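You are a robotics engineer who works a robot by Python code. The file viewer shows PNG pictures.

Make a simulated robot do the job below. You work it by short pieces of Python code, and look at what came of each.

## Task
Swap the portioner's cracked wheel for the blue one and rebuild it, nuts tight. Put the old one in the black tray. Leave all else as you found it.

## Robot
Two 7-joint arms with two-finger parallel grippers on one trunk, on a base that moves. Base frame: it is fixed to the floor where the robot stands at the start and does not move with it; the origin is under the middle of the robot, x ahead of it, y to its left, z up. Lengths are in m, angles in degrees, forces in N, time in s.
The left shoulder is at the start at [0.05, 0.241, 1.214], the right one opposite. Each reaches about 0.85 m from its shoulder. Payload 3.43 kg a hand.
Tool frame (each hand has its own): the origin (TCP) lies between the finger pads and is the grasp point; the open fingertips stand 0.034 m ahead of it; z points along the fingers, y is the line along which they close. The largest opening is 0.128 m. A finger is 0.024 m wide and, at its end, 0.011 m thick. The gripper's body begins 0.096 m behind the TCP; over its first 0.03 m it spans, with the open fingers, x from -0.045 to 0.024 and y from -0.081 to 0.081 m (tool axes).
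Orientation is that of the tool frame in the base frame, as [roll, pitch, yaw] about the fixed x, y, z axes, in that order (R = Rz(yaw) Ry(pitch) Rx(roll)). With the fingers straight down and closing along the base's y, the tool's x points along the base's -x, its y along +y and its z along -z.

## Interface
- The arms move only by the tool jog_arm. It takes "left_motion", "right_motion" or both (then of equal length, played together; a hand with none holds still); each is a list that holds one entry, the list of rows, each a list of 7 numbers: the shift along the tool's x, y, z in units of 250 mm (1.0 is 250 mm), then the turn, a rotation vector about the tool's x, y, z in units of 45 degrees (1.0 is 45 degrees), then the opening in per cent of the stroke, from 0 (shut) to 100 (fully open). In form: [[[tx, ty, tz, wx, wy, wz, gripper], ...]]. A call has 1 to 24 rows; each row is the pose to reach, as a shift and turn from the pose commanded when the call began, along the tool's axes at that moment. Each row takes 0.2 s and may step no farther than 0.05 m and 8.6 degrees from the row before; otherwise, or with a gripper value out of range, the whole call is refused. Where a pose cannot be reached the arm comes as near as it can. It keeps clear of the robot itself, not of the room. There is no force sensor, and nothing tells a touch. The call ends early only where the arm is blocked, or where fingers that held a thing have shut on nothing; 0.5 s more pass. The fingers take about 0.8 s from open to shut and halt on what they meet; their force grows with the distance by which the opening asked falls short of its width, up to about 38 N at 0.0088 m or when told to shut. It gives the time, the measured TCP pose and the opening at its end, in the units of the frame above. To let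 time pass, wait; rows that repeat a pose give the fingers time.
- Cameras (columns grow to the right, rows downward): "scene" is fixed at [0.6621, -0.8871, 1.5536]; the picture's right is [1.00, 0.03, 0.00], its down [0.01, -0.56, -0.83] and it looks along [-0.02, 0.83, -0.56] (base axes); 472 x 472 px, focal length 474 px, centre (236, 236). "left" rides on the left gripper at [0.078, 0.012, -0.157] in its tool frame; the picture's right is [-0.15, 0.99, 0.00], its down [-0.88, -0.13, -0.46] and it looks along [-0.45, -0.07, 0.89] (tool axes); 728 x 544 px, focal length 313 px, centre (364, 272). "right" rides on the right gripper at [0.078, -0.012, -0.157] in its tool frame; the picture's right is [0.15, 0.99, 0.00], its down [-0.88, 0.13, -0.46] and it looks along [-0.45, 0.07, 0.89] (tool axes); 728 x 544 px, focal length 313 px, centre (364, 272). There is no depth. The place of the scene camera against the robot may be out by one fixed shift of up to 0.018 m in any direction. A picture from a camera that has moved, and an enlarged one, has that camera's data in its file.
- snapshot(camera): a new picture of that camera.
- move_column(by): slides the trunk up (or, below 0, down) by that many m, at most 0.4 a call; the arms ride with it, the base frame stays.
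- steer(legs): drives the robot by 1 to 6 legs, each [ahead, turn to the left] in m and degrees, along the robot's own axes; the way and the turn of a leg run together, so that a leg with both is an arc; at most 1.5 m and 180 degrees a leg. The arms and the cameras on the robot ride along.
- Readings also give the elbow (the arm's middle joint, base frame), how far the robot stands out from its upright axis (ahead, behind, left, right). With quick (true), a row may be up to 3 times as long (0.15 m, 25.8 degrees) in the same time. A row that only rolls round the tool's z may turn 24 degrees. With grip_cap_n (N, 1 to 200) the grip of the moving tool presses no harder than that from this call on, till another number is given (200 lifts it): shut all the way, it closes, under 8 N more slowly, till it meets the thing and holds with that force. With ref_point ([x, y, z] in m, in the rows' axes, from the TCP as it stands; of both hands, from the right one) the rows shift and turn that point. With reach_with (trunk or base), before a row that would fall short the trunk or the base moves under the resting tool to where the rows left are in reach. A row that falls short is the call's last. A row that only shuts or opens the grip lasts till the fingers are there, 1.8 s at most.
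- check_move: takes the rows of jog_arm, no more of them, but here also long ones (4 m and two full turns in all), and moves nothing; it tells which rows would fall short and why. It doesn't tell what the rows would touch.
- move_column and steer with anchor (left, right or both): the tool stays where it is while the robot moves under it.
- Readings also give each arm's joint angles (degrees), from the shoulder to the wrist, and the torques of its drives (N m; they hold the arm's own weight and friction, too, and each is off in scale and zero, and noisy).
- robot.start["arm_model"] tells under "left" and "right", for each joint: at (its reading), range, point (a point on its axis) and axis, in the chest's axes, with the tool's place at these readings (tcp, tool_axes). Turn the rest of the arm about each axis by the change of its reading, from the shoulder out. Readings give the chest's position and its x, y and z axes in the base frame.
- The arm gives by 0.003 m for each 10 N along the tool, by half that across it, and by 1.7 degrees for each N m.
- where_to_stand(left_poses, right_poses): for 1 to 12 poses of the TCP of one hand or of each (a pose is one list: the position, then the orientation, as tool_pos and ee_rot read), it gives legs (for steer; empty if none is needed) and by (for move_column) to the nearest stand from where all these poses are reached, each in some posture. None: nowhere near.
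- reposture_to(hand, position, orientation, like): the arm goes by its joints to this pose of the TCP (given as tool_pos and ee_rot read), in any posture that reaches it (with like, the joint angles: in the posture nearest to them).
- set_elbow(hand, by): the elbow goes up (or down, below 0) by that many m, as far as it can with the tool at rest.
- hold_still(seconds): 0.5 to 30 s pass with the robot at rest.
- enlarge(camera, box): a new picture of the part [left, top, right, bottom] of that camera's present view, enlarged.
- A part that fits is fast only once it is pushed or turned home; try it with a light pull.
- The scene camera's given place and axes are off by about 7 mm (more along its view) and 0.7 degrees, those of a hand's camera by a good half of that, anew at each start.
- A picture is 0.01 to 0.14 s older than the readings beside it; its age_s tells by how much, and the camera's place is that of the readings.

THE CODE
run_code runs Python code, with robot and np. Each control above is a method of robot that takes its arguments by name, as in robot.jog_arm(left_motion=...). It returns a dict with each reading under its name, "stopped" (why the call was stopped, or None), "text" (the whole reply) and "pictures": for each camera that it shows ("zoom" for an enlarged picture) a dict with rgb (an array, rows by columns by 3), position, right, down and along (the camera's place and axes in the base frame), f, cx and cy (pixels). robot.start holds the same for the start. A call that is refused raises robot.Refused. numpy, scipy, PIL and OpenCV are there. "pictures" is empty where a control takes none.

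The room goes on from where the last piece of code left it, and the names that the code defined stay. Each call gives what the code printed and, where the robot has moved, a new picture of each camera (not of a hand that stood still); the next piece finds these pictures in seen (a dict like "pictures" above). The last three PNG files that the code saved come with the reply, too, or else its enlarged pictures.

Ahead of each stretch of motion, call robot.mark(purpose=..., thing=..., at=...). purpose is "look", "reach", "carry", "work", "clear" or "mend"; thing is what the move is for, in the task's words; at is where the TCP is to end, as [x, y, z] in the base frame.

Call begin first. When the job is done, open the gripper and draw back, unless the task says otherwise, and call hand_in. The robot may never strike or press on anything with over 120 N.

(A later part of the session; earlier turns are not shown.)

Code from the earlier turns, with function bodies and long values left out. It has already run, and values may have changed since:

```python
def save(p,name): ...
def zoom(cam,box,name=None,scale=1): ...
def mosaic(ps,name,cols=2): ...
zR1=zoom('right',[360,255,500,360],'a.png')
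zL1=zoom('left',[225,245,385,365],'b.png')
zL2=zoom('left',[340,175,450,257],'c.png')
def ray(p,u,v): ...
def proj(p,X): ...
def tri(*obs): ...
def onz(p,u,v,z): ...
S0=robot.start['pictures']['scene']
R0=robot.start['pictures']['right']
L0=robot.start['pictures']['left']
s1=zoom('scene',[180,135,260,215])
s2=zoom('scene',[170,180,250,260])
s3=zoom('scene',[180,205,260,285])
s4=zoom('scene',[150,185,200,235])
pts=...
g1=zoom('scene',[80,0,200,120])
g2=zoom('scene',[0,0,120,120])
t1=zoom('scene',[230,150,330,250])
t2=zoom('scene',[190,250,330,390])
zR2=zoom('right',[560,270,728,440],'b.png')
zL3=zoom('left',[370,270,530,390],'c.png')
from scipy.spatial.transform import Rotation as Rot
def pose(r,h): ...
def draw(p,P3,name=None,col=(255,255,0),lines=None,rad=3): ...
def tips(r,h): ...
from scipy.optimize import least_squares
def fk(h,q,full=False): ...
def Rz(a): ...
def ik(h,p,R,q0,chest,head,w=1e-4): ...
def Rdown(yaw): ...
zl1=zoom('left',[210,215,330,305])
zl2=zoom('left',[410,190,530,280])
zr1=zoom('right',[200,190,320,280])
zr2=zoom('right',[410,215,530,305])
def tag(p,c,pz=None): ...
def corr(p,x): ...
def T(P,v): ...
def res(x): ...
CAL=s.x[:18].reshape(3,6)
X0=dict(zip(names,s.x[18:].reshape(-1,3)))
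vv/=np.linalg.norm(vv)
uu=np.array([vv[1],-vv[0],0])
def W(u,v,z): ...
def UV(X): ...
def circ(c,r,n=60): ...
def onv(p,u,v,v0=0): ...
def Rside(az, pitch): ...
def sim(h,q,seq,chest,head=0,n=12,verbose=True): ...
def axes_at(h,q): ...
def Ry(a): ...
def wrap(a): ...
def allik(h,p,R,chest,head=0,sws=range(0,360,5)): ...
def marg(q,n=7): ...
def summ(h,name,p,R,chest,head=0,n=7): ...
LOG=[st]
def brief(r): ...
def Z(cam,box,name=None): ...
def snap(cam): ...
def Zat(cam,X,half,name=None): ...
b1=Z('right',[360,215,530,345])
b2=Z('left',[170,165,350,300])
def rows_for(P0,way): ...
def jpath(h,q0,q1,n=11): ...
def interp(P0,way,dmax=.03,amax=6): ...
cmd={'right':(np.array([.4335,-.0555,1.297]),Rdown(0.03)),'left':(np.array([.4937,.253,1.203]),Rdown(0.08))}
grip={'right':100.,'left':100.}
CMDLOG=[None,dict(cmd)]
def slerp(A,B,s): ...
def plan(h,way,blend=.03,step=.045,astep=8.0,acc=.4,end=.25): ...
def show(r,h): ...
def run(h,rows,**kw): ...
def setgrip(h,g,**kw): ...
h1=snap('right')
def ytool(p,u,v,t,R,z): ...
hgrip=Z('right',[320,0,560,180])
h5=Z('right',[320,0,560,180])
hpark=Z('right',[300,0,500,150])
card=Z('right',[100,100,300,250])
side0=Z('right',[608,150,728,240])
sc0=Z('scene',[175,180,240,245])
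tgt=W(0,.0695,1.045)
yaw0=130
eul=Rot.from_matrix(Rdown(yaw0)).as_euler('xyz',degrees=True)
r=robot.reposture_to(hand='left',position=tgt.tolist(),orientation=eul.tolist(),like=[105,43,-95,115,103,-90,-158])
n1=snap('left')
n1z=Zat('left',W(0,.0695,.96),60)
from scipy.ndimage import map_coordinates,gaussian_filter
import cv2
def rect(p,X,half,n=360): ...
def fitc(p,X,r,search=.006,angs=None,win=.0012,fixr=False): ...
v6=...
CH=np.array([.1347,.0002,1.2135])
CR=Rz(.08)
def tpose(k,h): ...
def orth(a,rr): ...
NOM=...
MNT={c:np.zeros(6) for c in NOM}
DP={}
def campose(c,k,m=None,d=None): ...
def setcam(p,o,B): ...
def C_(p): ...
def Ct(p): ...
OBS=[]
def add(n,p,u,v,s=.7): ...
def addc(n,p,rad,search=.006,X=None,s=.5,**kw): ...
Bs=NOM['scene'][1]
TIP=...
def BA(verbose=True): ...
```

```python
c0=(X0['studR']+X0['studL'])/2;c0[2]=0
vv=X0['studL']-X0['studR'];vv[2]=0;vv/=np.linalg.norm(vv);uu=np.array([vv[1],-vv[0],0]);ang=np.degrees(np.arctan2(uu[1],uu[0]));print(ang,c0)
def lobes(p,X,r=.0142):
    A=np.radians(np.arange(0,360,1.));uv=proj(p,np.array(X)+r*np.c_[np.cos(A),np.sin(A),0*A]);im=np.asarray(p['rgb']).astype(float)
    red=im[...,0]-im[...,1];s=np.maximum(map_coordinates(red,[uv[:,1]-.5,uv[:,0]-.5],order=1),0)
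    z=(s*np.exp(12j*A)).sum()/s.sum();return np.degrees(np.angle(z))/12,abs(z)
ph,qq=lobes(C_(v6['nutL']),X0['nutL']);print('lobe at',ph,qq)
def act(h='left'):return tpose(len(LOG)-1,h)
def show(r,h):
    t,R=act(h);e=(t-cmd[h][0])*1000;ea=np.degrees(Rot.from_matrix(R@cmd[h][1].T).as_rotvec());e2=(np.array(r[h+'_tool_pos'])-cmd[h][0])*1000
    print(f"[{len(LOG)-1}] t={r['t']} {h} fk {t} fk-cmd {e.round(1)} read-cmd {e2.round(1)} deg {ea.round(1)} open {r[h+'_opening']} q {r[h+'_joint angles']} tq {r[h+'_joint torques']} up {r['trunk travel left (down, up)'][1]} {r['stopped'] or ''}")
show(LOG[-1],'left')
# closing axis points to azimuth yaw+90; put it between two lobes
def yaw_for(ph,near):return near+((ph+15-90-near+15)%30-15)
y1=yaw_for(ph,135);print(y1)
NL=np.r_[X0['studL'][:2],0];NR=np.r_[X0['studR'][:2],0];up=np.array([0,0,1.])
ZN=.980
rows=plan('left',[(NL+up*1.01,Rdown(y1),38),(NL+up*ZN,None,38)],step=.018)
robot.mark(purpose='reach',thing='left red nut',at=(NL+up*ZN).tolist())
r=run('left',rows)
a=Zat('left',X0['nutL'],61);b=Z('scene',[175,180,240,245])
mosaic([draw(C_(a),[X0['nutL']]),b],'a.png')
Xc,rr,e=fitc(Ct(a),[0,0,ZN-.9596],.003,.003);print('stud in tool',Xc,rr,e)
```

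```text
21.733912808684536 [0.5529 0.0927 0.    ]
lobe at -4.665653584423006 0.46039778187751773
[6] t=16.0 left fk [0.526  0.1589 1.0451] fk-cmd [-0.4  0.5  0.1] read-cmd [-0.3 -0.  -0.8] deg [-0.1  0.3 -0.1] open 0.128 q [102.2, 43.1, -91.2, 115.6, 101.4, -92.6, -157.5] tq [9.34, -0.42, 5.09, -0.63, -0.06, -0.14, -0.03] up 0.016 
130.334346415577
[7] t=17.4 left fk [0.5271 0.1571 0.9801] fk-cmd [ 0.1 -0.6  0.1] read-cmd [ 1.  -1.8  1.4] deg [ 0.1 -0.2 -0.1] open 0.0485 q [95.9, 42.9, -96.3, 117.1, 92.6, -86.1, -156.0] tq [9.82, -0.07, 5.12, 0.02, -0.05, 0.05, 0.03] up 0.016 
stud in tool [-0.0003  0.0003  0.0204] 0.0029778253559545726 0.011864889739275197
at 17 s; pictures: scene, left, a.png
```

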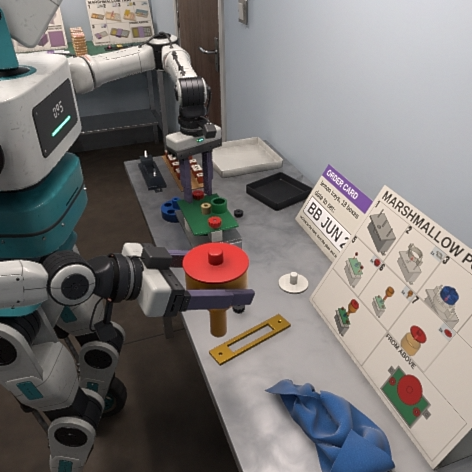

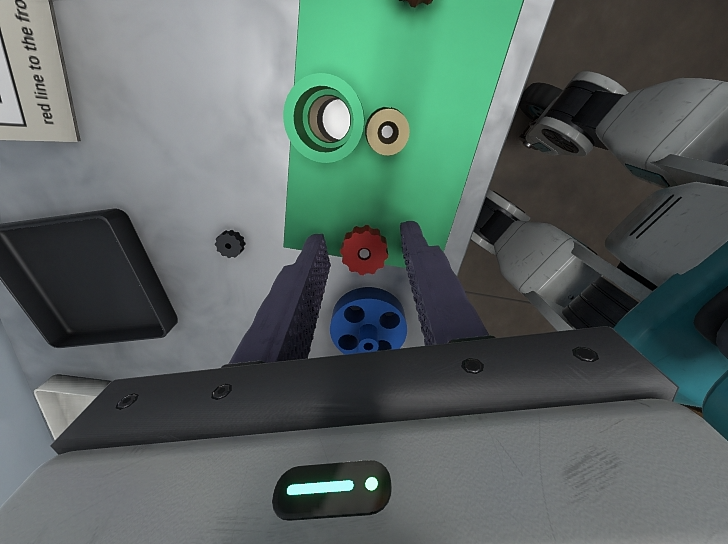

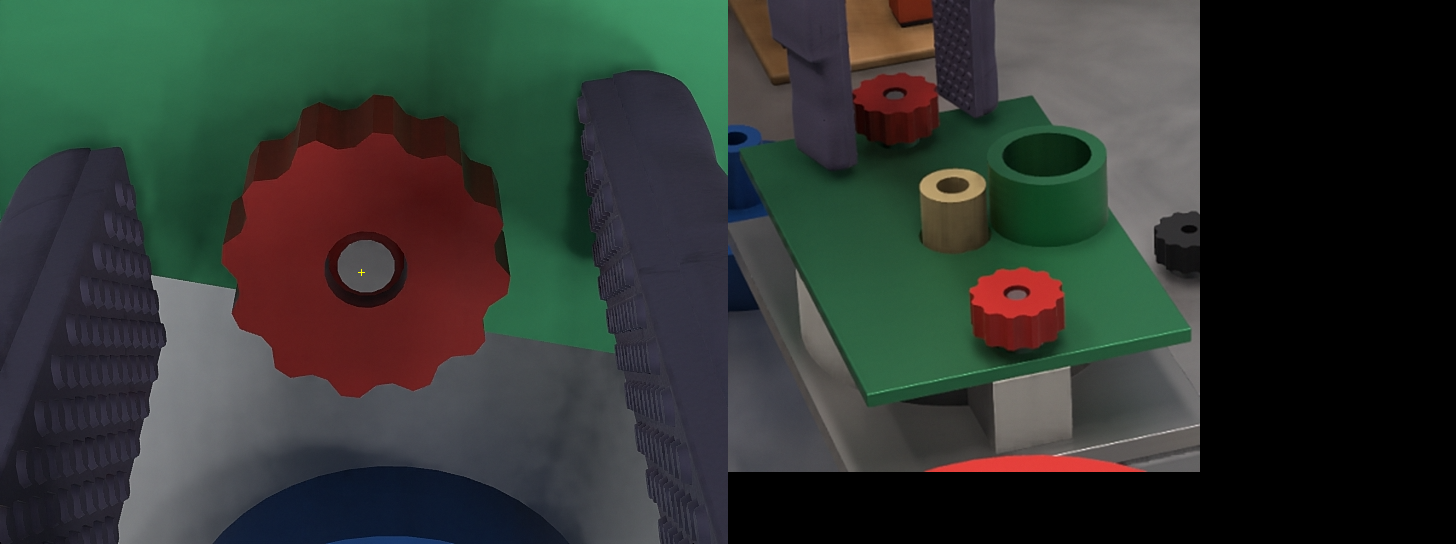

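```python
NB=[304,206,426,297]
def nutview():return Z('left',NB)
def yaw_of(R):return np.degrees(np.arctan2(-R[1,0],-R[0,0]))
def nutinfo(p,zt_=.0198):
    P=Ct(p);Xh,rh,e=fitc(P,[0,0,zt_],.0043,.0025,win=.0004);ph,q=lobes(P,Xh)
    print('  nut hole in tool mm',(Xh*1e3).round(2),'r',round(rh*1e3,2),'e',round(e,3),'lobe',round(ph,1),round(q,2));return Xh
def roll(deg,dz=0,g=None,step=22,first=8,last=8,h='left'):
    n=1
    while True:
        k=np.arange(n);v=np.minimum(step,np.minimum(first*(k+1),last*(n-k)))
        if v.sum()>=abs(deg):break
        n+=1
    t,R=cmd[h];return [(t+up*dz*s,Rz(deg*s)@R,grip[h] if g is None else g) for s in np.cumsum(v)/v.sum()]
def addhub():
    p=Zat('left',W(.015,0,.962),70);addc('hub',p,.011,.003);addc('sock',p,.02,.003);return p
addc('studL',a,.003,.002);addhub()
nutL_tight=b;nutinfo(nutview())
setgrip('left',0);a0=nutview();nutinfo(a0)
robot.mark(purpose='work',thing='left red nut',at=(NL+up*ZN).tolist())
try:r=run('left',roll(120,.0006,step=18,first=5))
except robot.Refused as e:
    print('refused',e);r=run('left',roll(120,0,step=18,first=5))
a1=nutview();nutinfo(a1);b=Z('scene',[175,180,240,245]);mosaic([a0,a1,nutL_tight,b],'a.png')
```

```text
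studL left 7 [-0.0005  0.0696  0.9596] 0.00298 0.013 [366.1 266.4]
hub left 7 [-0.0008 -0.      0.9614] 0.01095 0.015 [521.1 302.9]
sock left 7 [ 0.0321 -0.0001  0.9663] 0.01988 0.037 [185.3 239.1]
  nut hole in tool mm [-0.41  0.27 19.8 ] r 4.29 e 0.012 lobe 15.0 0.47
[8] t=18.4 left fk [0.5269 0.1577 0.98  ] fk-cmd [-0.2  0.   0. ] read-cmd [ 0.5 -1.3  1.5] deg [ 0.  -0.1  0.1] open 0.0272 q [95.8, 43.1, -96.2, 117.1, 92.7, -86.1, -156.0] tq [9.98, -0.31, 5.06, 0.17, -0.25, -0.04, 0.0] up 0.016 
  nut hole in tool mm [ 0.23  0.14 19.8 ] r 4.3 e 0.014 lobe -15.0 0.39
[9] t=20.6 left fk [0.5267 0.1574 0.9806] fk-cmd [-0.3 -0.3  0. ] read-cmd [ 0.6 -1.5  1.3] deg [ 0.   0.1 -0.2] open 0.0269 q [97.2, 42.9, -97.7, 117.0, 93.5, -85.2, -36.3] tq [9.56, -0.09, 5.1, -0.18, 0.05, -0.21, 0.01] up 0.016 
  nut hole in tool mm [ 0.23  0.14 19.8 ] r 4.29 e 0.014 lobe -13.8 0.33
at 21 s; pictures: scene, left, a.png
```

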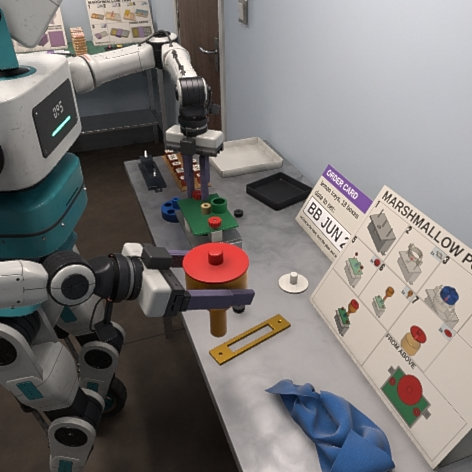

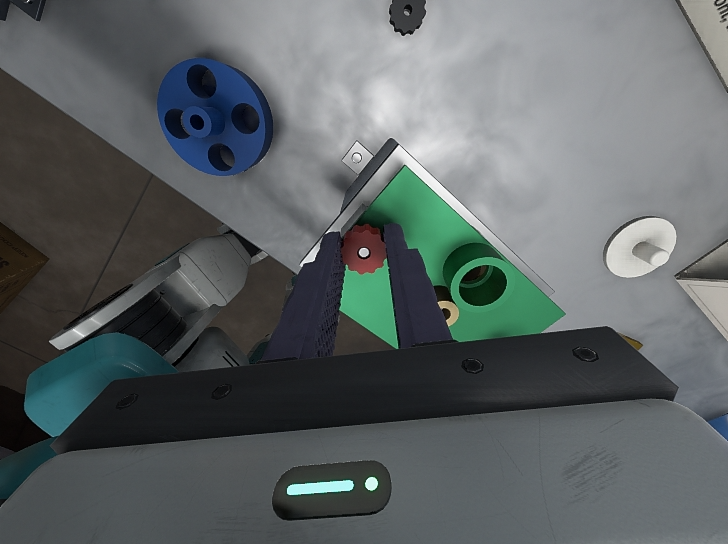

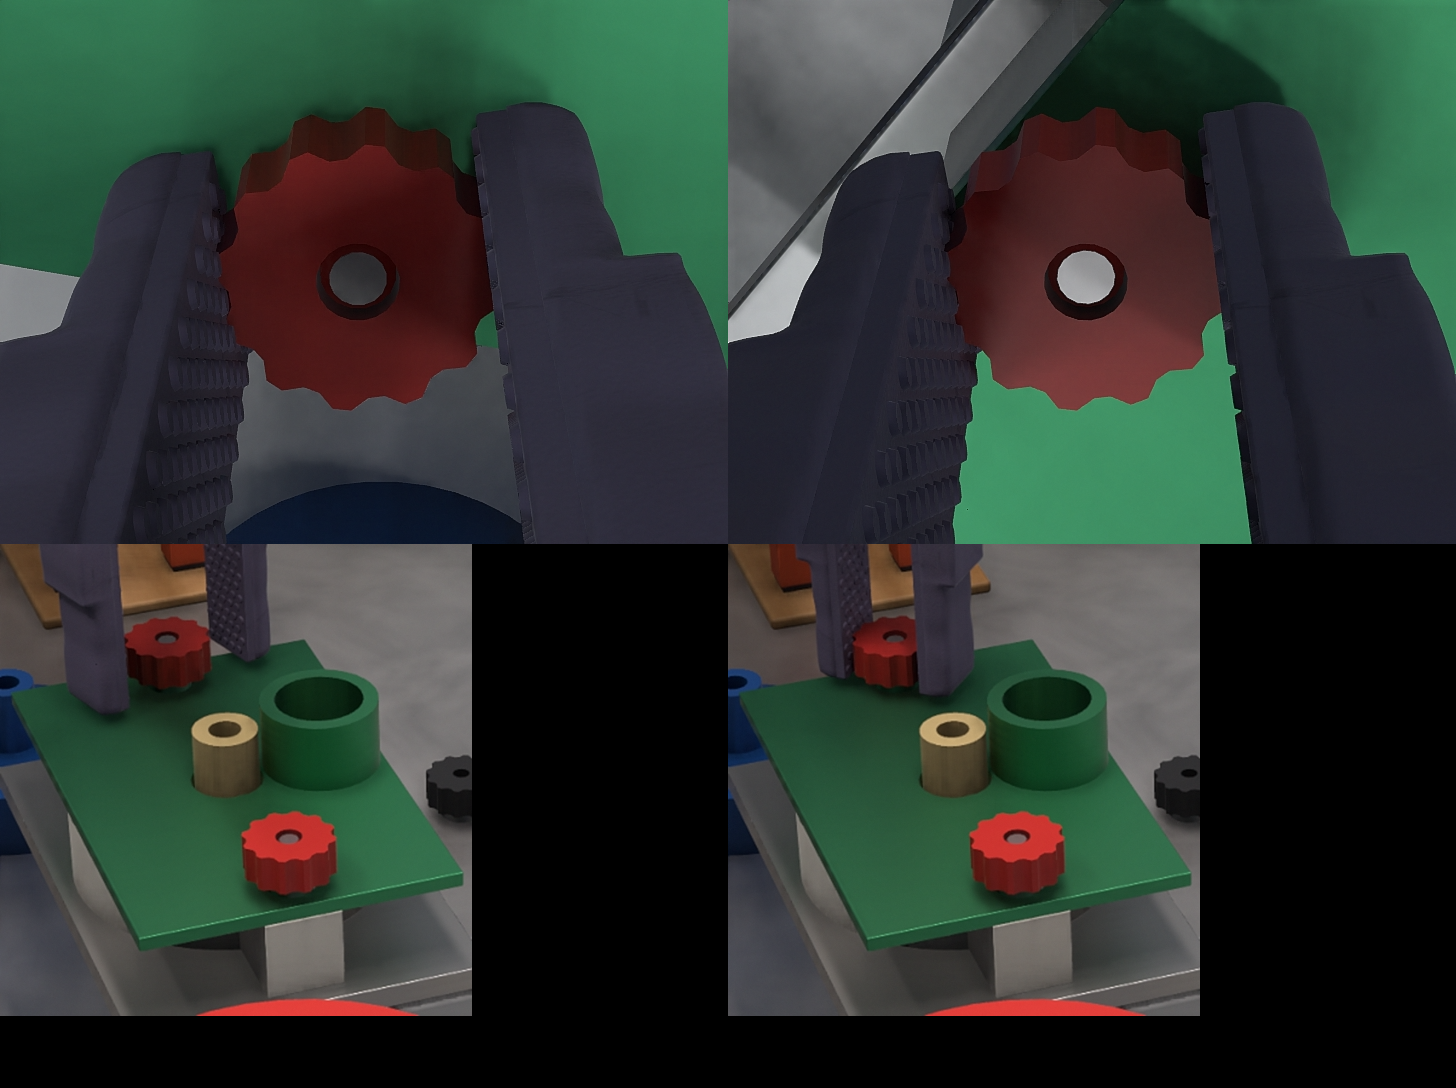

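```python
def studrel(p,guess=.0007,zt_=.0198):
    P=Ct(p);Xh,rh,e=fitc(P,[0,0,zt_],.0043,.0025,win=.0004)
    Xs,rs,es=fitc(P,Xh+[0,0,guess],.003,0,win=.0005,angs=np.arange(90,271,5),fixr=True)
    o=P['position'];k=(Xh[0]-o[0])/(Xs[0]-o[0]);zs=o[2]+(Xs[2]-o[2])*k
    print('  stud below nut top mm',round((zs-zt_)*1e3,2),'e',round(es,3),'dy',round((Xs[1]-Xh[1])*1e3,2));return zs-zt_
studrel(a0);studrel(a1,.001)
p=Zat('left',X0['bluehub'],61);addc('bluehub',p,.0055,.003);p=Zat('left',X0['sock'],61);addc('sock',p,.015,.003);p=Zat('left',X0['blacknut'],61);addc('blacknut',p,.0033,.003)
r=run('left',roll(198,.0006))
a2=nutview();nutinfo(a2);studrel(a2,.0017);b=Z('scene',[175,180,240,245]);mosaic([a1,a2,nutL_tight,b],'a.png')
```

```text
stud below nut top mm 0.97 e 0.015 dy 0.03
  stud below nut top mm 1.33 e 0.012 dy 0.03
bluehub left 9 [-0.0296  0.2155  0.8714] 0.0055 0.011 [364.2 276.9]
sock left 9 [0.0325 0.0001 0.9663] 0.01482 0.026 [362.  273.2]
blacknut left 9 [0.1326 0.1397 0.8377] 0.00331 0.01 [358.1  59.2]
[10] t=23.1 left fk [0.527  0.1576 0.9816] fk-cmd [-0.  -0.1  0.4] read-cmd [ 1.8 -0.2  0.9] deg [-0.1  0.1  0.1] open 0.0269 q [101.4, 42.5, -102.4, 117.0, 95.5, -82.0, 161.6] tq [9.49, -0.67, 5.23, -0.39, -0.07, -0.1, 0.02] up 0.016 
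  nut hole in tool mm [ 0.21  0.15 19.8 ] r 4.29 e 0.018 lobe -13.8 0.37
  stud below nut top mm 2.09 e 0.015 dy 0.02
at 23 s; pictures: scene, left, a.png
```

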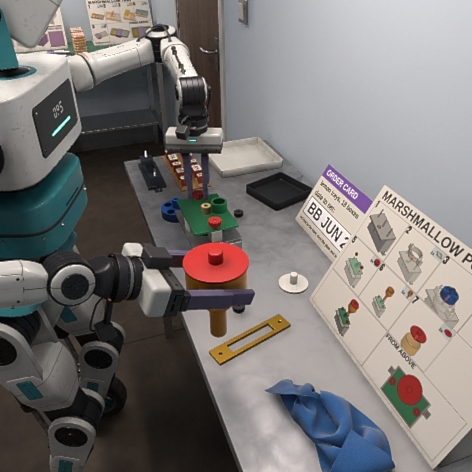

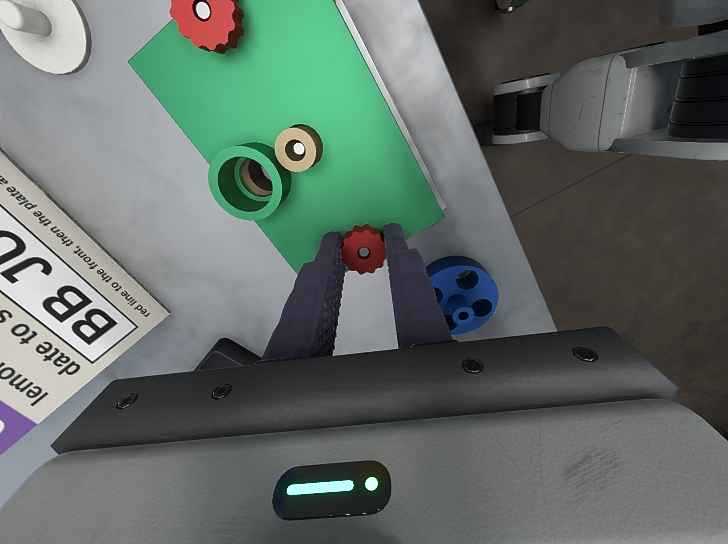

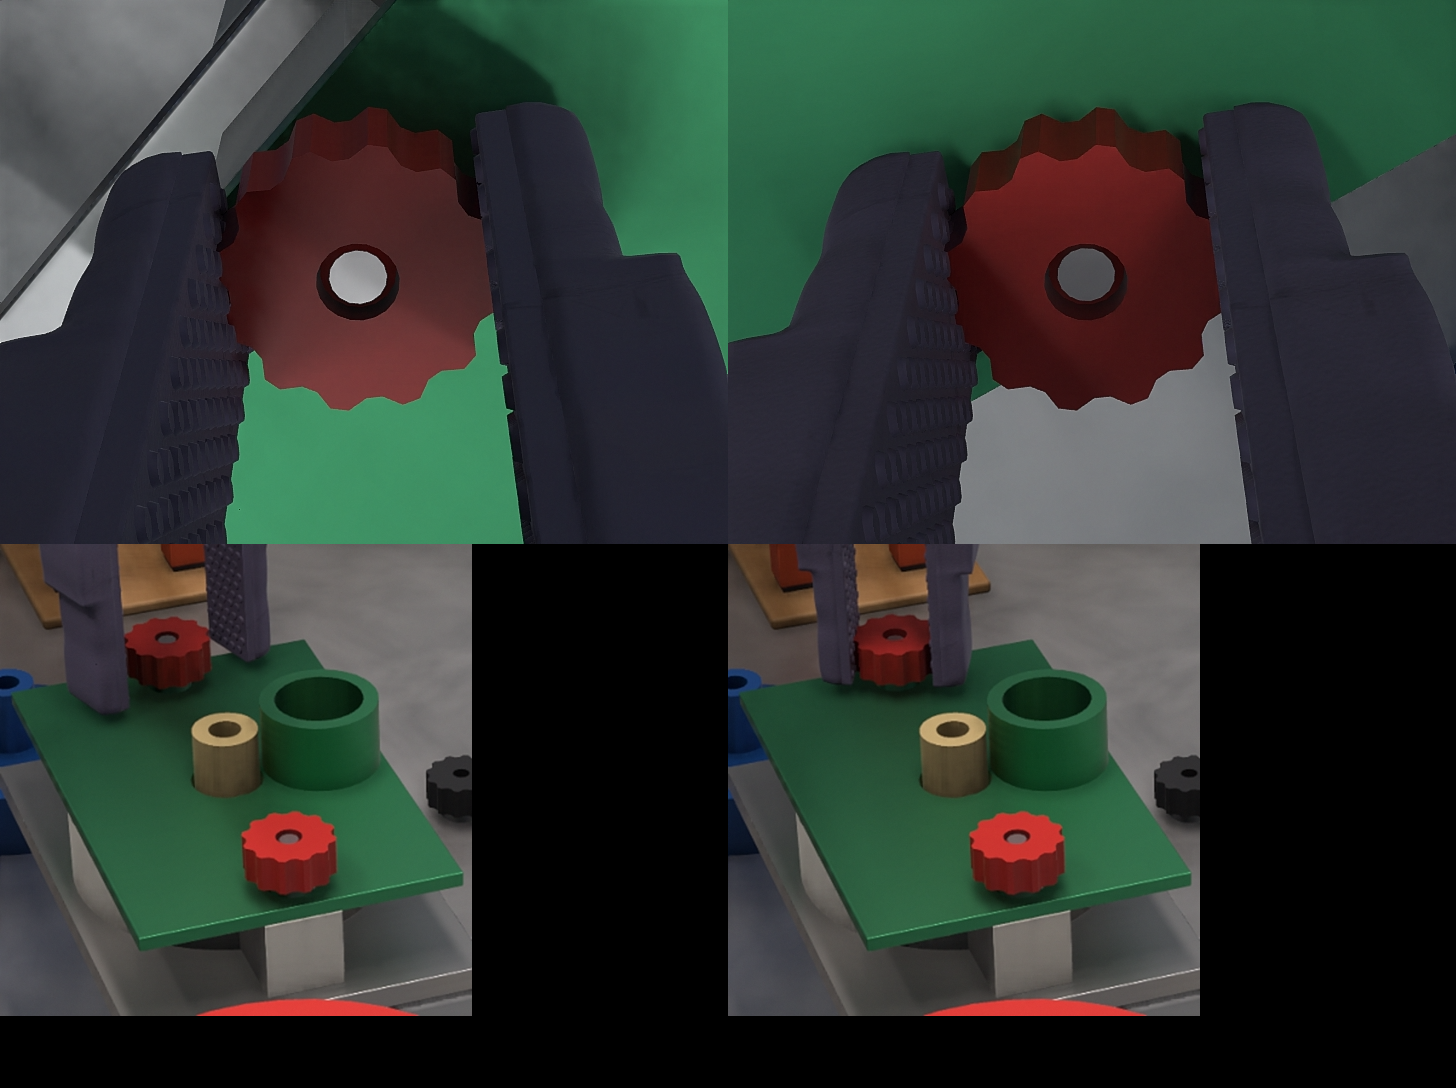

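```python
p=Zat('left',W(.015,0,.962),70);addc('hub',p,.011,.003);addc('sock',p,.015,.003)
pR=Zat('left',X0['nutR'],61);addc('studR',pR,.003,.002,win=.0005);addc('nutR',pR,.0043,.002,win=.0004);phR,qq=lobes(C_(pR),fitc(C_(pR),X0['nutR'],.0043,.002,win=.0004)[0]);print('right nut lobes',phR,qq)
p=Zat('left',X0['bluehub'],61);addc('bluehub',p,.0055,.003)
PITCH=.00125;turned=318
def regrip(deg,dz=0):
    t,R=cmd['left'];rows=[(t,R,34.)]+roll(deg,dz,g=34.,step=23,first=12,last=12)
    return rows+[(rows[-1][0],rows[-1][1],0.)]
r=run('left',regrip(-328));a3=nutview();nutinfo(a3);studrel(a3,.002)
r=run('left',roll(330,PITCH*330/360+.0015));turned+=330
a4=nutview();nutinfo(a4);studrel(a4,.0033);print('expected',.97+turned/360*1.25);b=Z('scene',[175,180,240,245]);mosaic([a3,a4,nutL_tight,b],'a.png')
```

```text
hub left 10 [-0.0005  0.      0.9614] 0.01099 0.012 [480.1 189.2]
sock left 10 [ 0.0325 -0.0001  0.9663] 0.01487 0.023 [220.7 368.9]
studR left 10 [-0.0007 -0.0698  0.9596] 0.00299 0.013 [376.2  61.8]
nutR left 10 [-0.0011 -0.0705  0.9604] 0.00403 0.189 [366.7  45. ]
right nut lobes -4.0488487619054006 0.23629706442629503
bluehub left 10 [-0.0291  0.2154  0.8714] 0.00548 0.014 [360.6 268.5]
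[11] t=28.2 left fk [0.5273 0.158  0.9805] fk-cmd [ 0.3  0.3 -0.7] read-cmd [ 0.3  0.1 -0.9] deg [ 0.1 -0.3 -0.1] open 0.0288 q [95.1, 43.2, -95.3, 117.2, 92.2, -86.7, -166.1] tq [9.96, 0.39, 5.14, -0.06, -0.11, 0.04, -0.01] up 0.016 
  nut hole in tool mm [ 0.19  0.06 19.8 ] r 4.3 e 0.022 lobe -12.4 0.41
  stud below nut top mm 2.09 e 0.011 dy 0.01
[12] t=32.0 left fk [0.5269 0.1577 0.9827] fk-cmd [-0.1  0.  -1.1] read-cmd [ 1.1 -0.2 -1.1] deg [-0.1 -0.3  0. ] open 0.0288 q [101.7, 42.6, -102.5, 117.3, 95.4, -81.9, 163.7] tq [11.35, -0.14, 6.81, -0.46, -0.18, -0.02, 0.04] up 0.016 
  nut hole in tool mm [ 0.17  0.06 19.8 ] r 4.3 e 0.022 lobe -12.3 0.4
  stud below nut top mm 3.28 e 0.013 dy 0.0
expected 3.2199999999999998
at 32 s; pictures: scene, a.png
```

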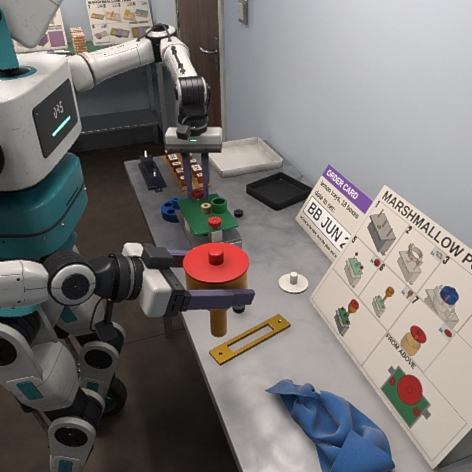

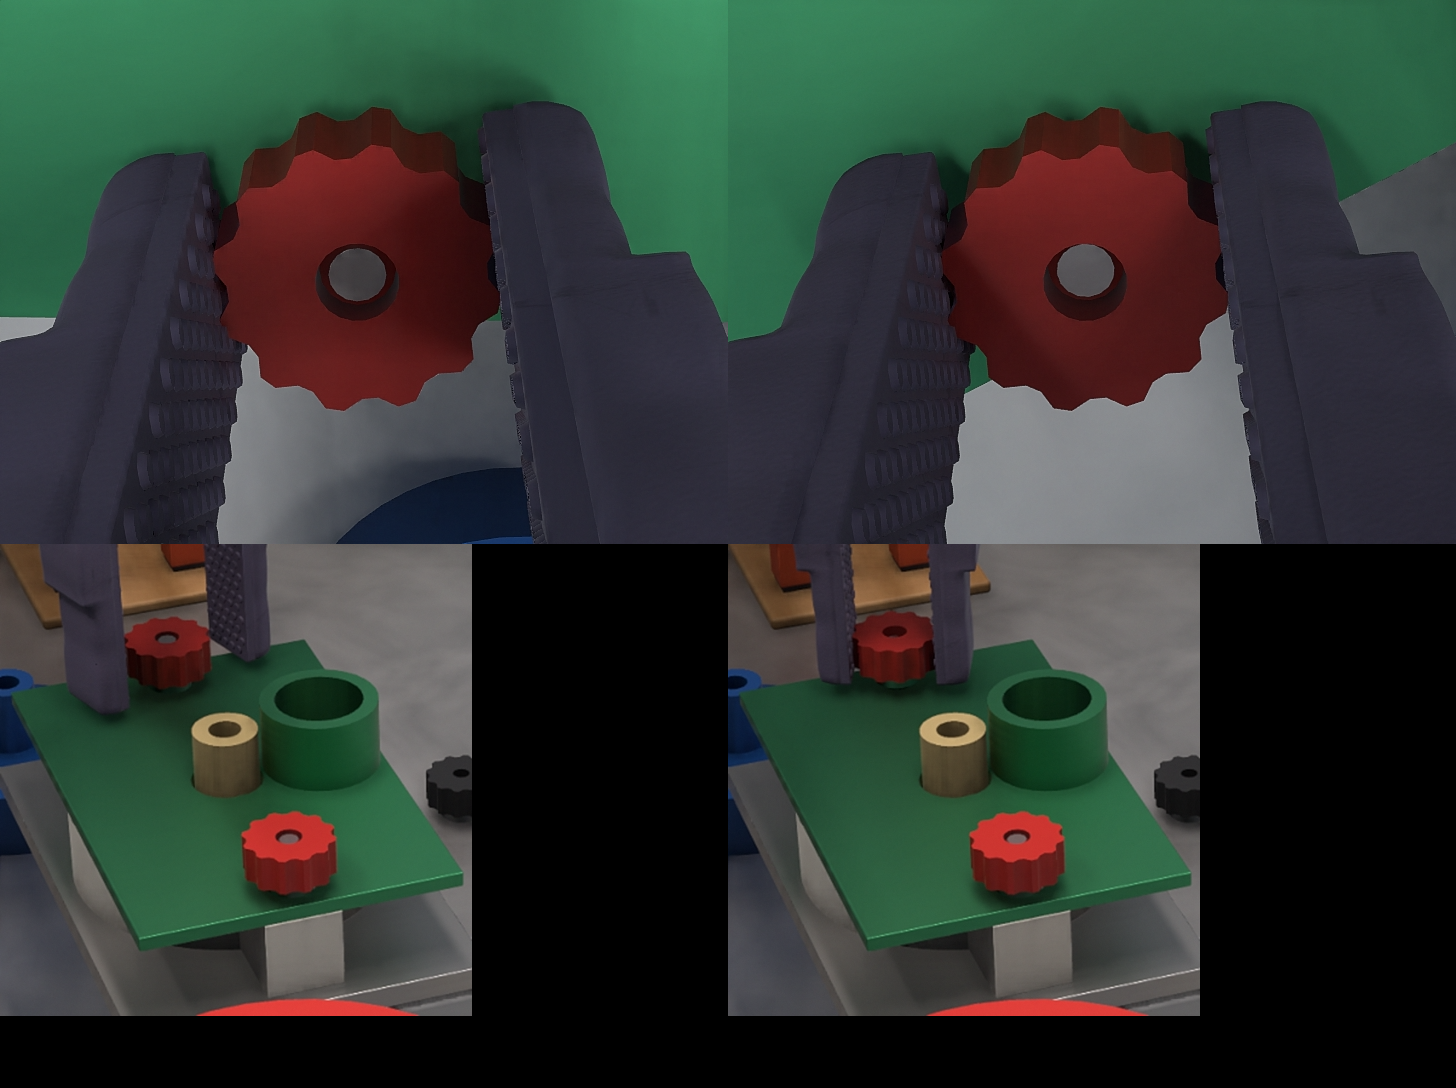

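```python
def studrel(p,guess=None,zt_=.0198):
    P=Ct(p);Xh,rh,e=fitc(P,[0,0,zt_],.0043,.0025,win=.0004)
    im=gaussian_filter(np.asarray(p['rgb']).astype(float)[...,2],1)
    xs=np.linspace(-.004,.004,161);uv=proj(P,Xh+xs[:,None]*[1,0.147,0]);s=map_coordinates(im,[uv[:,1]-.5,uv[:,0]-.5],order=1)
    xe=xs[np.argmax(np.gradient(s))];o=P['position'];dep=(zt_-o[2])*((o[0]-Xh[0]+.003)/(o[0]-Xh[0]-xe)-1)
    print('  stud below nut top mm (if concentric)',round(dep*1e3,2));return dep
studrel(a0);studrel(a4)
r=run('left',regrip(-328,-.0015));a3=nutview();nutinfo(a3);studrel(a3)
r=run('left',roll(328,PITCH*328/360+.0015));turned+=328
a4=nutview();nutinfo(a4);studrel(a4);print('expected',.97+turned/360*1.25);b=Z('scene',[175,180,240,245]);mosaic([a3,a4,nutL_tight,b],'a.png')
```

```text
stud below nut top mm (if concentric) 1.02
  stud below nut top mm (if concentric) 3.32
[13] t=37.0 left fk [0.5271 0.1576 0.9827] fk-cmd [ 0.1 -0.1  0.4] read-cmd [ 0.3 -0.3  0.7] deg [0.2 0.1 0.2] open 0.0288 q [95.3, 43.0, -95.1, 116.9, 92.8, -87.1, -163.9] tq [9.98, -0.14, 5.05, 0.15, -0.13, 0.03, 0.03] up 0.016 
  nut hole in tool mm [ 0.05  0.11 19.8 ] r 4.28 e 0.025 lobe -10.2 0.41
  stud below nut top mm (if concentric) 3.31
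[14] t=40.8 left fk [0.5269 0.1578 0.9841] fk-cmd [-0.2  0.1 -0.9] read-cmd [-0.1 -2.  -1.8] deg [0.2 0.  0.2] open 0.0288 q [101.4, 42.4, -101.9, 117.0, 95.6, -82.7, 163.8] tq [10.13, 0.03, 5.69, -0.05, 0.1, -0.11, 0.03] up 0.016 
  nut hole in tool mm [ 0.09  0.12 19.8 ] r 4.3 e 0.017 lobe -10.3 0.4
  stud below nut top mm (if concentric) 4.49
expected 4.358888888888889
at 41 s; pictures: scene, a.png
```

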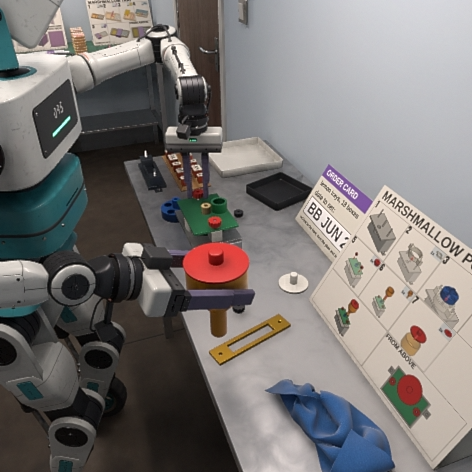

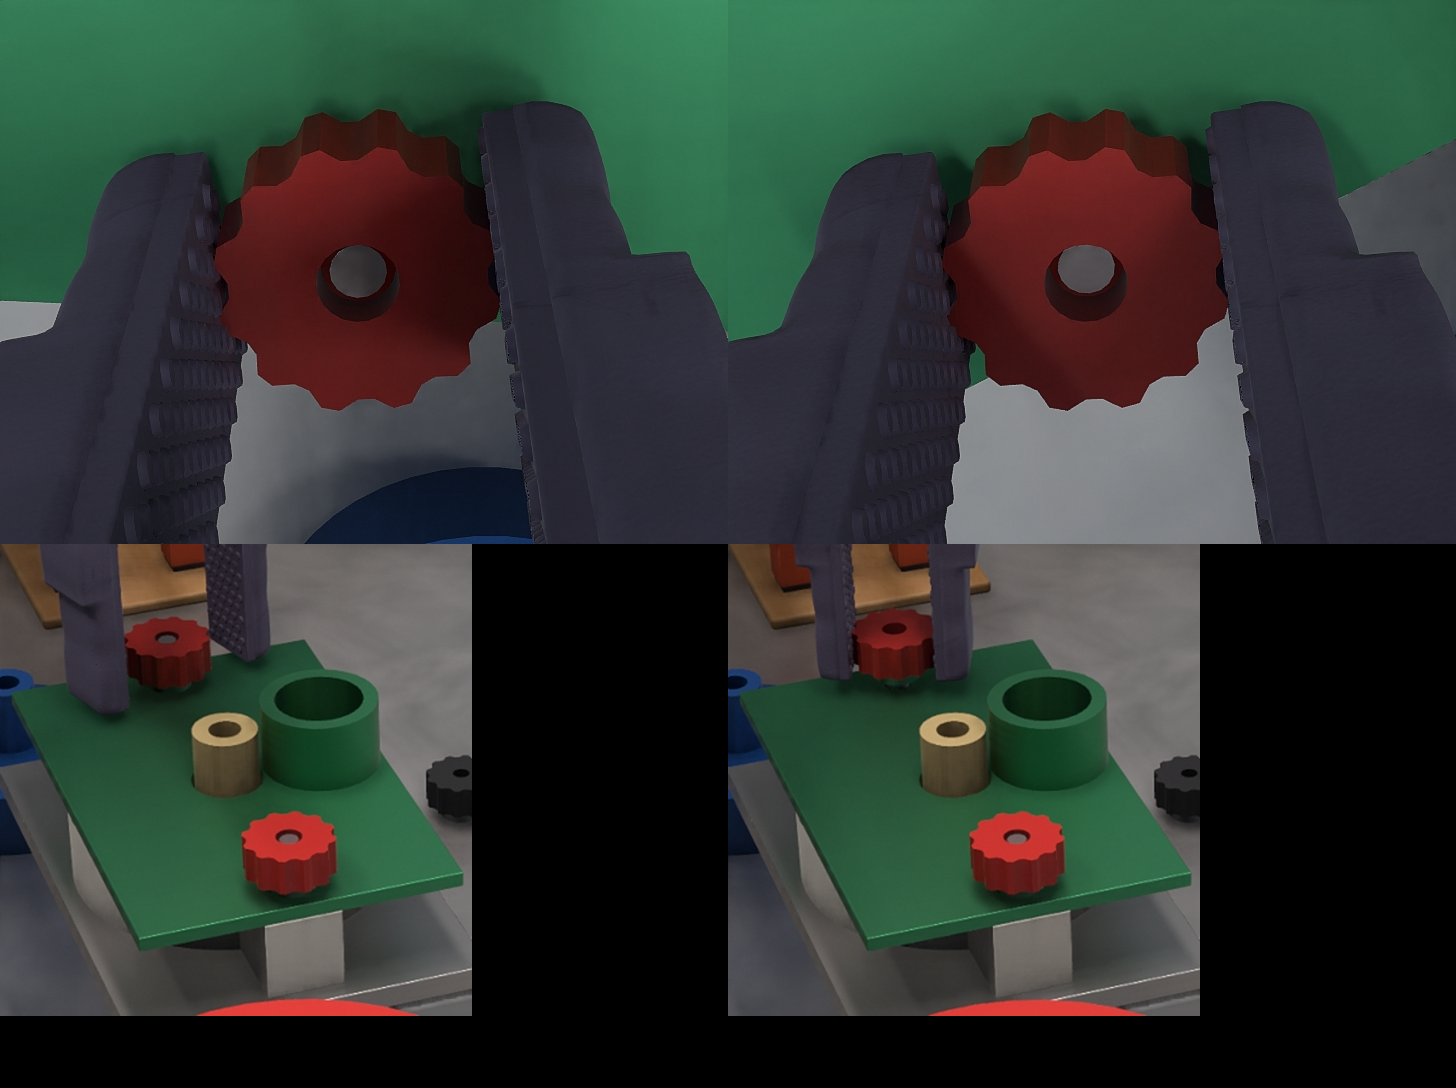

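```python
def stroke_off(back=-329,fwd=329,dzb=-.0015):
    global turned,a3,a4
    run('left',regrip(back,dzb));a3=nutview();nutinfo(a3);d0=studrel(a3)
    run('left',roll(fwd,PITCH*fwd/360+.0015));turned+=fwd
    a4=nutview();nutinfo(a4);d1=studrel(a4);print('turned',turned,'rise',(d1-d0)*1e3,'pitch rise',fwd/360*1.25)
    return abs((d1-d0)-PITCH*fwd/360)>.0003
for i in range(2):
    if stroke_off():break
b=Z('scene',[175,180,240,245]);mosaic([a3,a4,nutL_tight,b],'a.png')
```

```text
[15] t=45.9 left fk [0.5276 0.1575 0.9837] fk-cmd [ 0.6 -0.1  0.2] read-cmd [-0.  -2.3 -0.7] deg [ 0.1 -0.1 -0.1] open 0.0269 q [95.8, 43.0, -95.5, 116.9, 93.0, -86.8, -165.2] tq [9.92, 0.22, 5.17, -0.11, -0.13, 0.01, -0.02] up 0.016 
  nut hole in tool mm [-0.45  0.09 19.8 ] r 4.32 e 0.015 lobe -9.4 0.38
  stud below nut top mm (if concentric) 4.46
[16] t=49.7 left fk [0.5271 0.1574 0.985 ] fk-cmd [ 0.1 -0.2 -1.2] read-cmd [ 1.1 -0.1 -2.7] deg [-0.  -0.2  0.2] open 0.0269 q [101.9, 42.5, -102.3, 117.2, 95.7, -82.2, 163.9] tq [11.05, 0.77, 5.87, -0.52, -0.15, -0.97, 0.03] up 0.016 
  nut hole in tool mm [-0.44  0.07 19.8 ] r 4.31 e 0.015 lobe -9.6 0.36
  stud below nut top mm (if concentric) 5.76
turned 1305 rise 1.2991182973523503 pitch rise 1.1423611111111112
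[17] t=54.6 left fk [0.5269 0.158  0.9843] fk-cmd [-0.2  0.3 -0.3] read-cmd [ 0.5 -1.4  0.1] deg [ 0.1 -0.1 -0.2] open 0.0285 q [96.0, 43.1, -95.6, 117.1, 93.1, -86.8, -165.2] tq [9.71, 0.32, 5.31, -0.06, -0.08, 0.08, 0.01] up 0.016 
  nut hole in tool mm [ 0.28  0.06 19.8 ] r 4.32 e 0.016 lobe -9.3 0.39
  stud below nut top mm (if concentric) 5.45
[18] t=58.4 left fk [0.5267 0.1577 0.9863] fk-cmd [-0.3  0.  -1. ] read-cmd [-0.6  0.1 -1. ] deg [ 0.   0.2 -0. ] open 0.0285 q [102.7, 42.3, -103.0, 116.9, 96.6, -82.0, 163.3] tq [9.53, -0.8, 5.22, -0.09, -0.01, 0.05, 0.01] up 0.016 
  nut hole in tool mm [ 0.28  0.06 19.8 ] r 4.32 e 0.015 lobe -9.2 0.37
  stud below nut top mm (if concentric) 7.26
turned 1634 rise 1.8108588272745452 pitch rise 1.1423611111111112
at 58 s; pictures: scene, a.png
```

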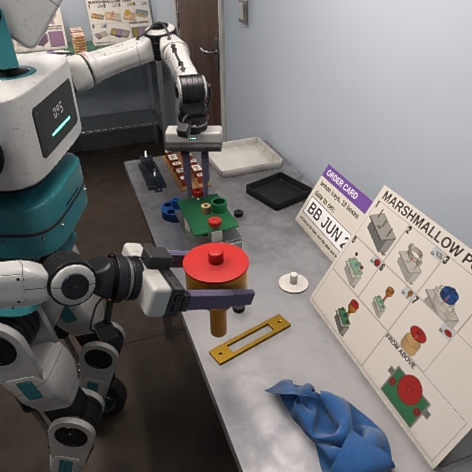

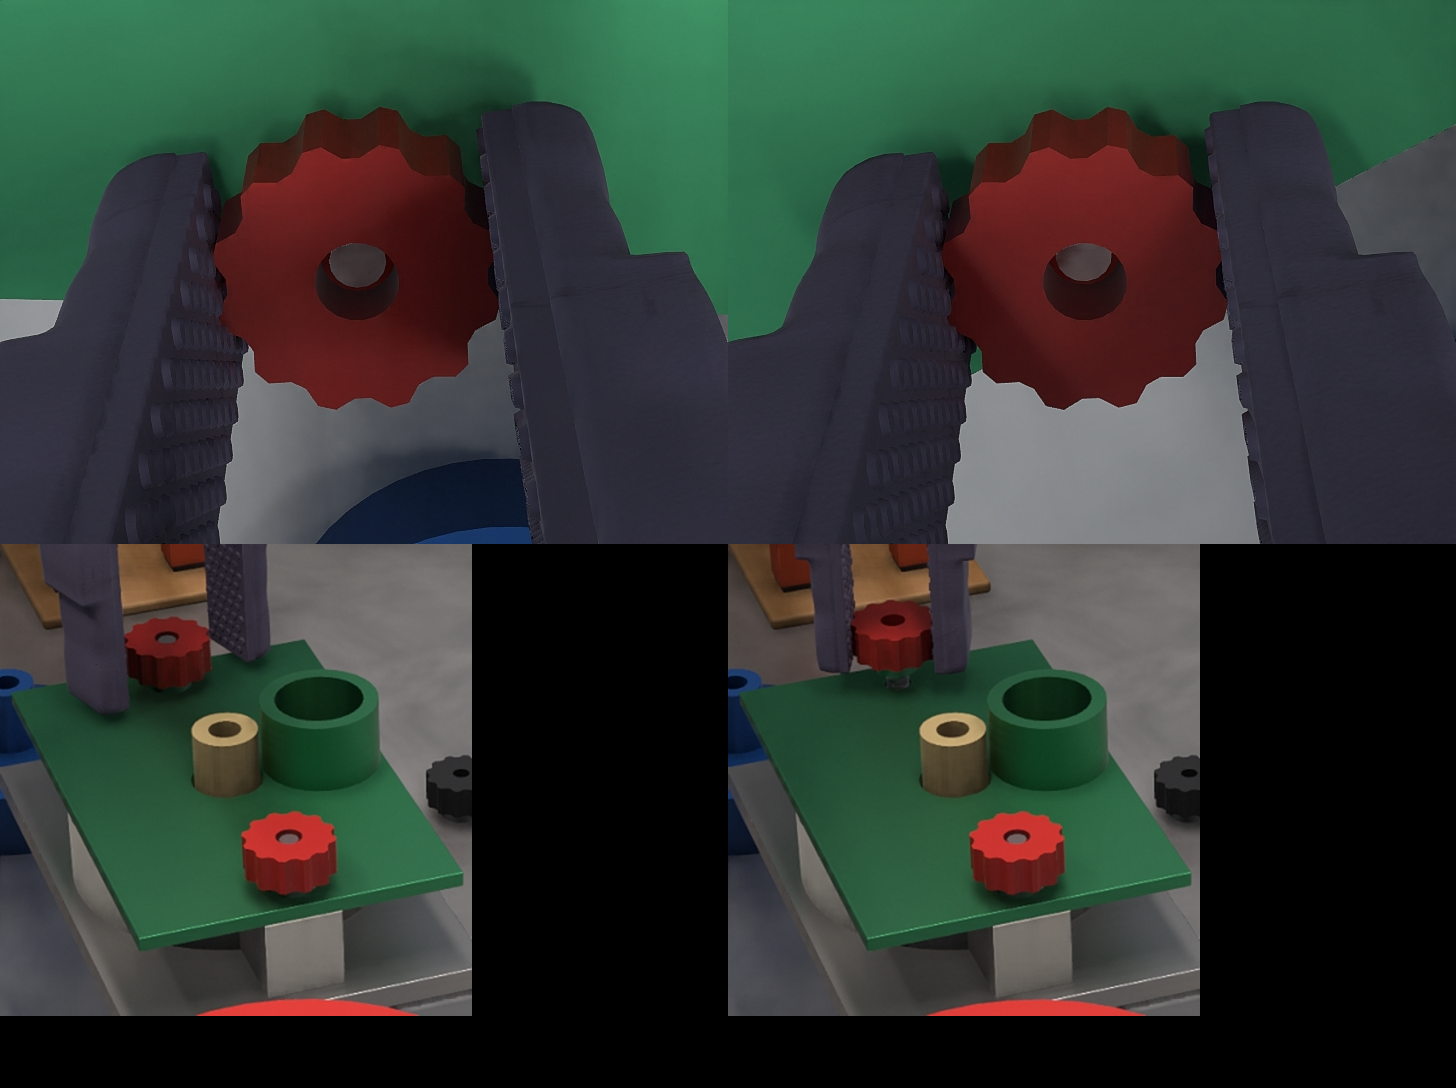

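```python
BA(False)
c0=(X0['studR']+X0['studL'])/2;c0[2]=0
vv=X0['studL']-X0['studR'];vv[2]=0;vv/=np.linalg.norm(vv);uu=np.array([vv[1],-vv[0],0]);ang=np.degrees(np.arctan2(uu[1],uu[0]));print(ang,c0)
robot.mark(purpose='carry',thing='left red nut',at=W(.085,.275,.857).tolist())
r=run('left',plan('left',[(cmd['left'][0]+up*.005,None,None)],step=.01))
a5=nutview();nutinfo(a5);studrel(a5);b=Z('scene',[175,180,240,245])
# table height from the blue wheel
bh=X0['bluehub']
pb=Z('scene',[150,185,200,235])
for z in(.8185,.8195,.8205):
    print(z,fitc(C_(pb),[bh[0],bh[1],z],.045,0,angs=np.arange(200,280,3),win=.002,fixr=True)[0]-bh)
for z in(.844,.845,.846):
    X,rr,e=fitc(C_(v6['blue']),[bh[0],bh[1],z],.045,0,win=.002);print(z,X-bh,rr,e)
Lb=[circ(bh,.011)]+[circ([bh[0],bh[1],z],.045) for z in(.8195,.8455)]
mosaic([a5,b,draw(C_(pb),[],lines=Lb),draw(C_(snap('left')),[W(.085,.275,.82),W(.075,.205,.82)])],'a.png')
```

```text
rms 0.5200373988853414 tip [0.0118 0.0648 0.034 ]
scene [ 0.0013 -0.0084 -0.0138  0.0039 -0.011   0.0078]
left [-0.002   0.0019 -0.001   0.005  -0.01   -0.0035]
right [-0.0005  0.0007  0.0034 -0.003  -0.0034  0.0059]
baseNL [0.4643 0.1538 0.909 ] [-0.0597  0.0896  0.909 ] [0.44 0.47 0.76]
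baseNR [ 0.5297 -0.0128  0.9085] [-0.0607 -0.0894  0.9085] [0.53 0.52 0.87]
blacknut [0.6251 0.2721 0.8367] [0.1334 0.1399 0.8367] [0.34 0.41 0.92]
bluehub [0.4456 0.2823 0.8709] [-0.0295  0.2159  0.8709] [0.29 0.35 0.67]
footR [0.6132 0.0062 0.8247] [ 0.024  -0.1026  0.8247] [0.66 0.63 1.05]
hub [0.5526 0.0925 0.9612] [-0.0004 -0.0001  0.9612] [0.22 0.24 0.46]
nutL [0.5268 0.1576 0.9601] [-0.0002  0.07    0.9601] [0.2  0.22 0.49]
nutR [0.5783 0.0266 0.9605] [-0.0009 -0.0708  0.9605] [0.29 0.33 0.47]
plFL [0.572  0.1894 0.9417] [0.0535 0.0827 0.9417] [0.25 0.32 0.73]
plFR [0.6329 0.0351 0.942 ] [ 0.053  -0.0831  0.942 ] [0.54 0.53 0.78]
plNL [0.4725 0.1498 0.9413] [-0.0536  0.0828  0.9413] [0.38 0.37 0.74]
plNR [ 0.5331 -0.004   0.9421] [-0.0542 -0.0825  0.9421] [0.31 0.41 0.49]
sock [0.5833 0.1046 0.9662] [ 0.0327 -0.0002  0.9662] [0.22 0.25 0.47]
studL [0.5268 0.1576 0.9593] [-0.0002  0.07    0.9593] [0.19 0.22 0.53]
studR [0.5784 0.0273 0.9593] [-0.0005 -0.0702  0.9593] [0.31 0.34 0.54]
  off ('sock', 'right', 5) [-2.8  0.1]
21.595462556489878 [0.5526 0.0925 0.    ]
[19] t=59.1 left fk [0.5269 0.1583 0.9924] fk-cmd [-0.1  0.6  0.2] read-cmd [-1.1  0.3  0. ] deg [ 0.   0.  -0.1] open 0.0284 q [103.3, 42.5, -102.5, 117.0, 97.2, -82.6, 163.1] tq [10.01, -0.34, 5.14, -0.48, 0.08, -0.09, -0.03] up 0.016 
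  nut hole in tool mm [ 0.23 -0.   19.8 ] r 4.33 e 0.013 lobe -9.2 0.36
  stud below nut top mm (if concentric) 14.92
0.8185 [-0.0002  0.0004 -0.0524]
0.8195 [ 0.0001 -0.0012 -0.0514]
0.8205 [ 0.0005 -0.0027 -0.0504]
0.844 [-0.0003  0.0004 -0.0269] 0.045092627842115526 0.027657111107963483
0.845 [ 0.     -0.0002 -0.0259] 0.04496685493275547 0.026576190048671622
0.846 [ 0.0004 -0.0007 -0.0249] 0.044841086349021425 0.026735235107804706
at 59 s; pictures: scene, left, a.png
```

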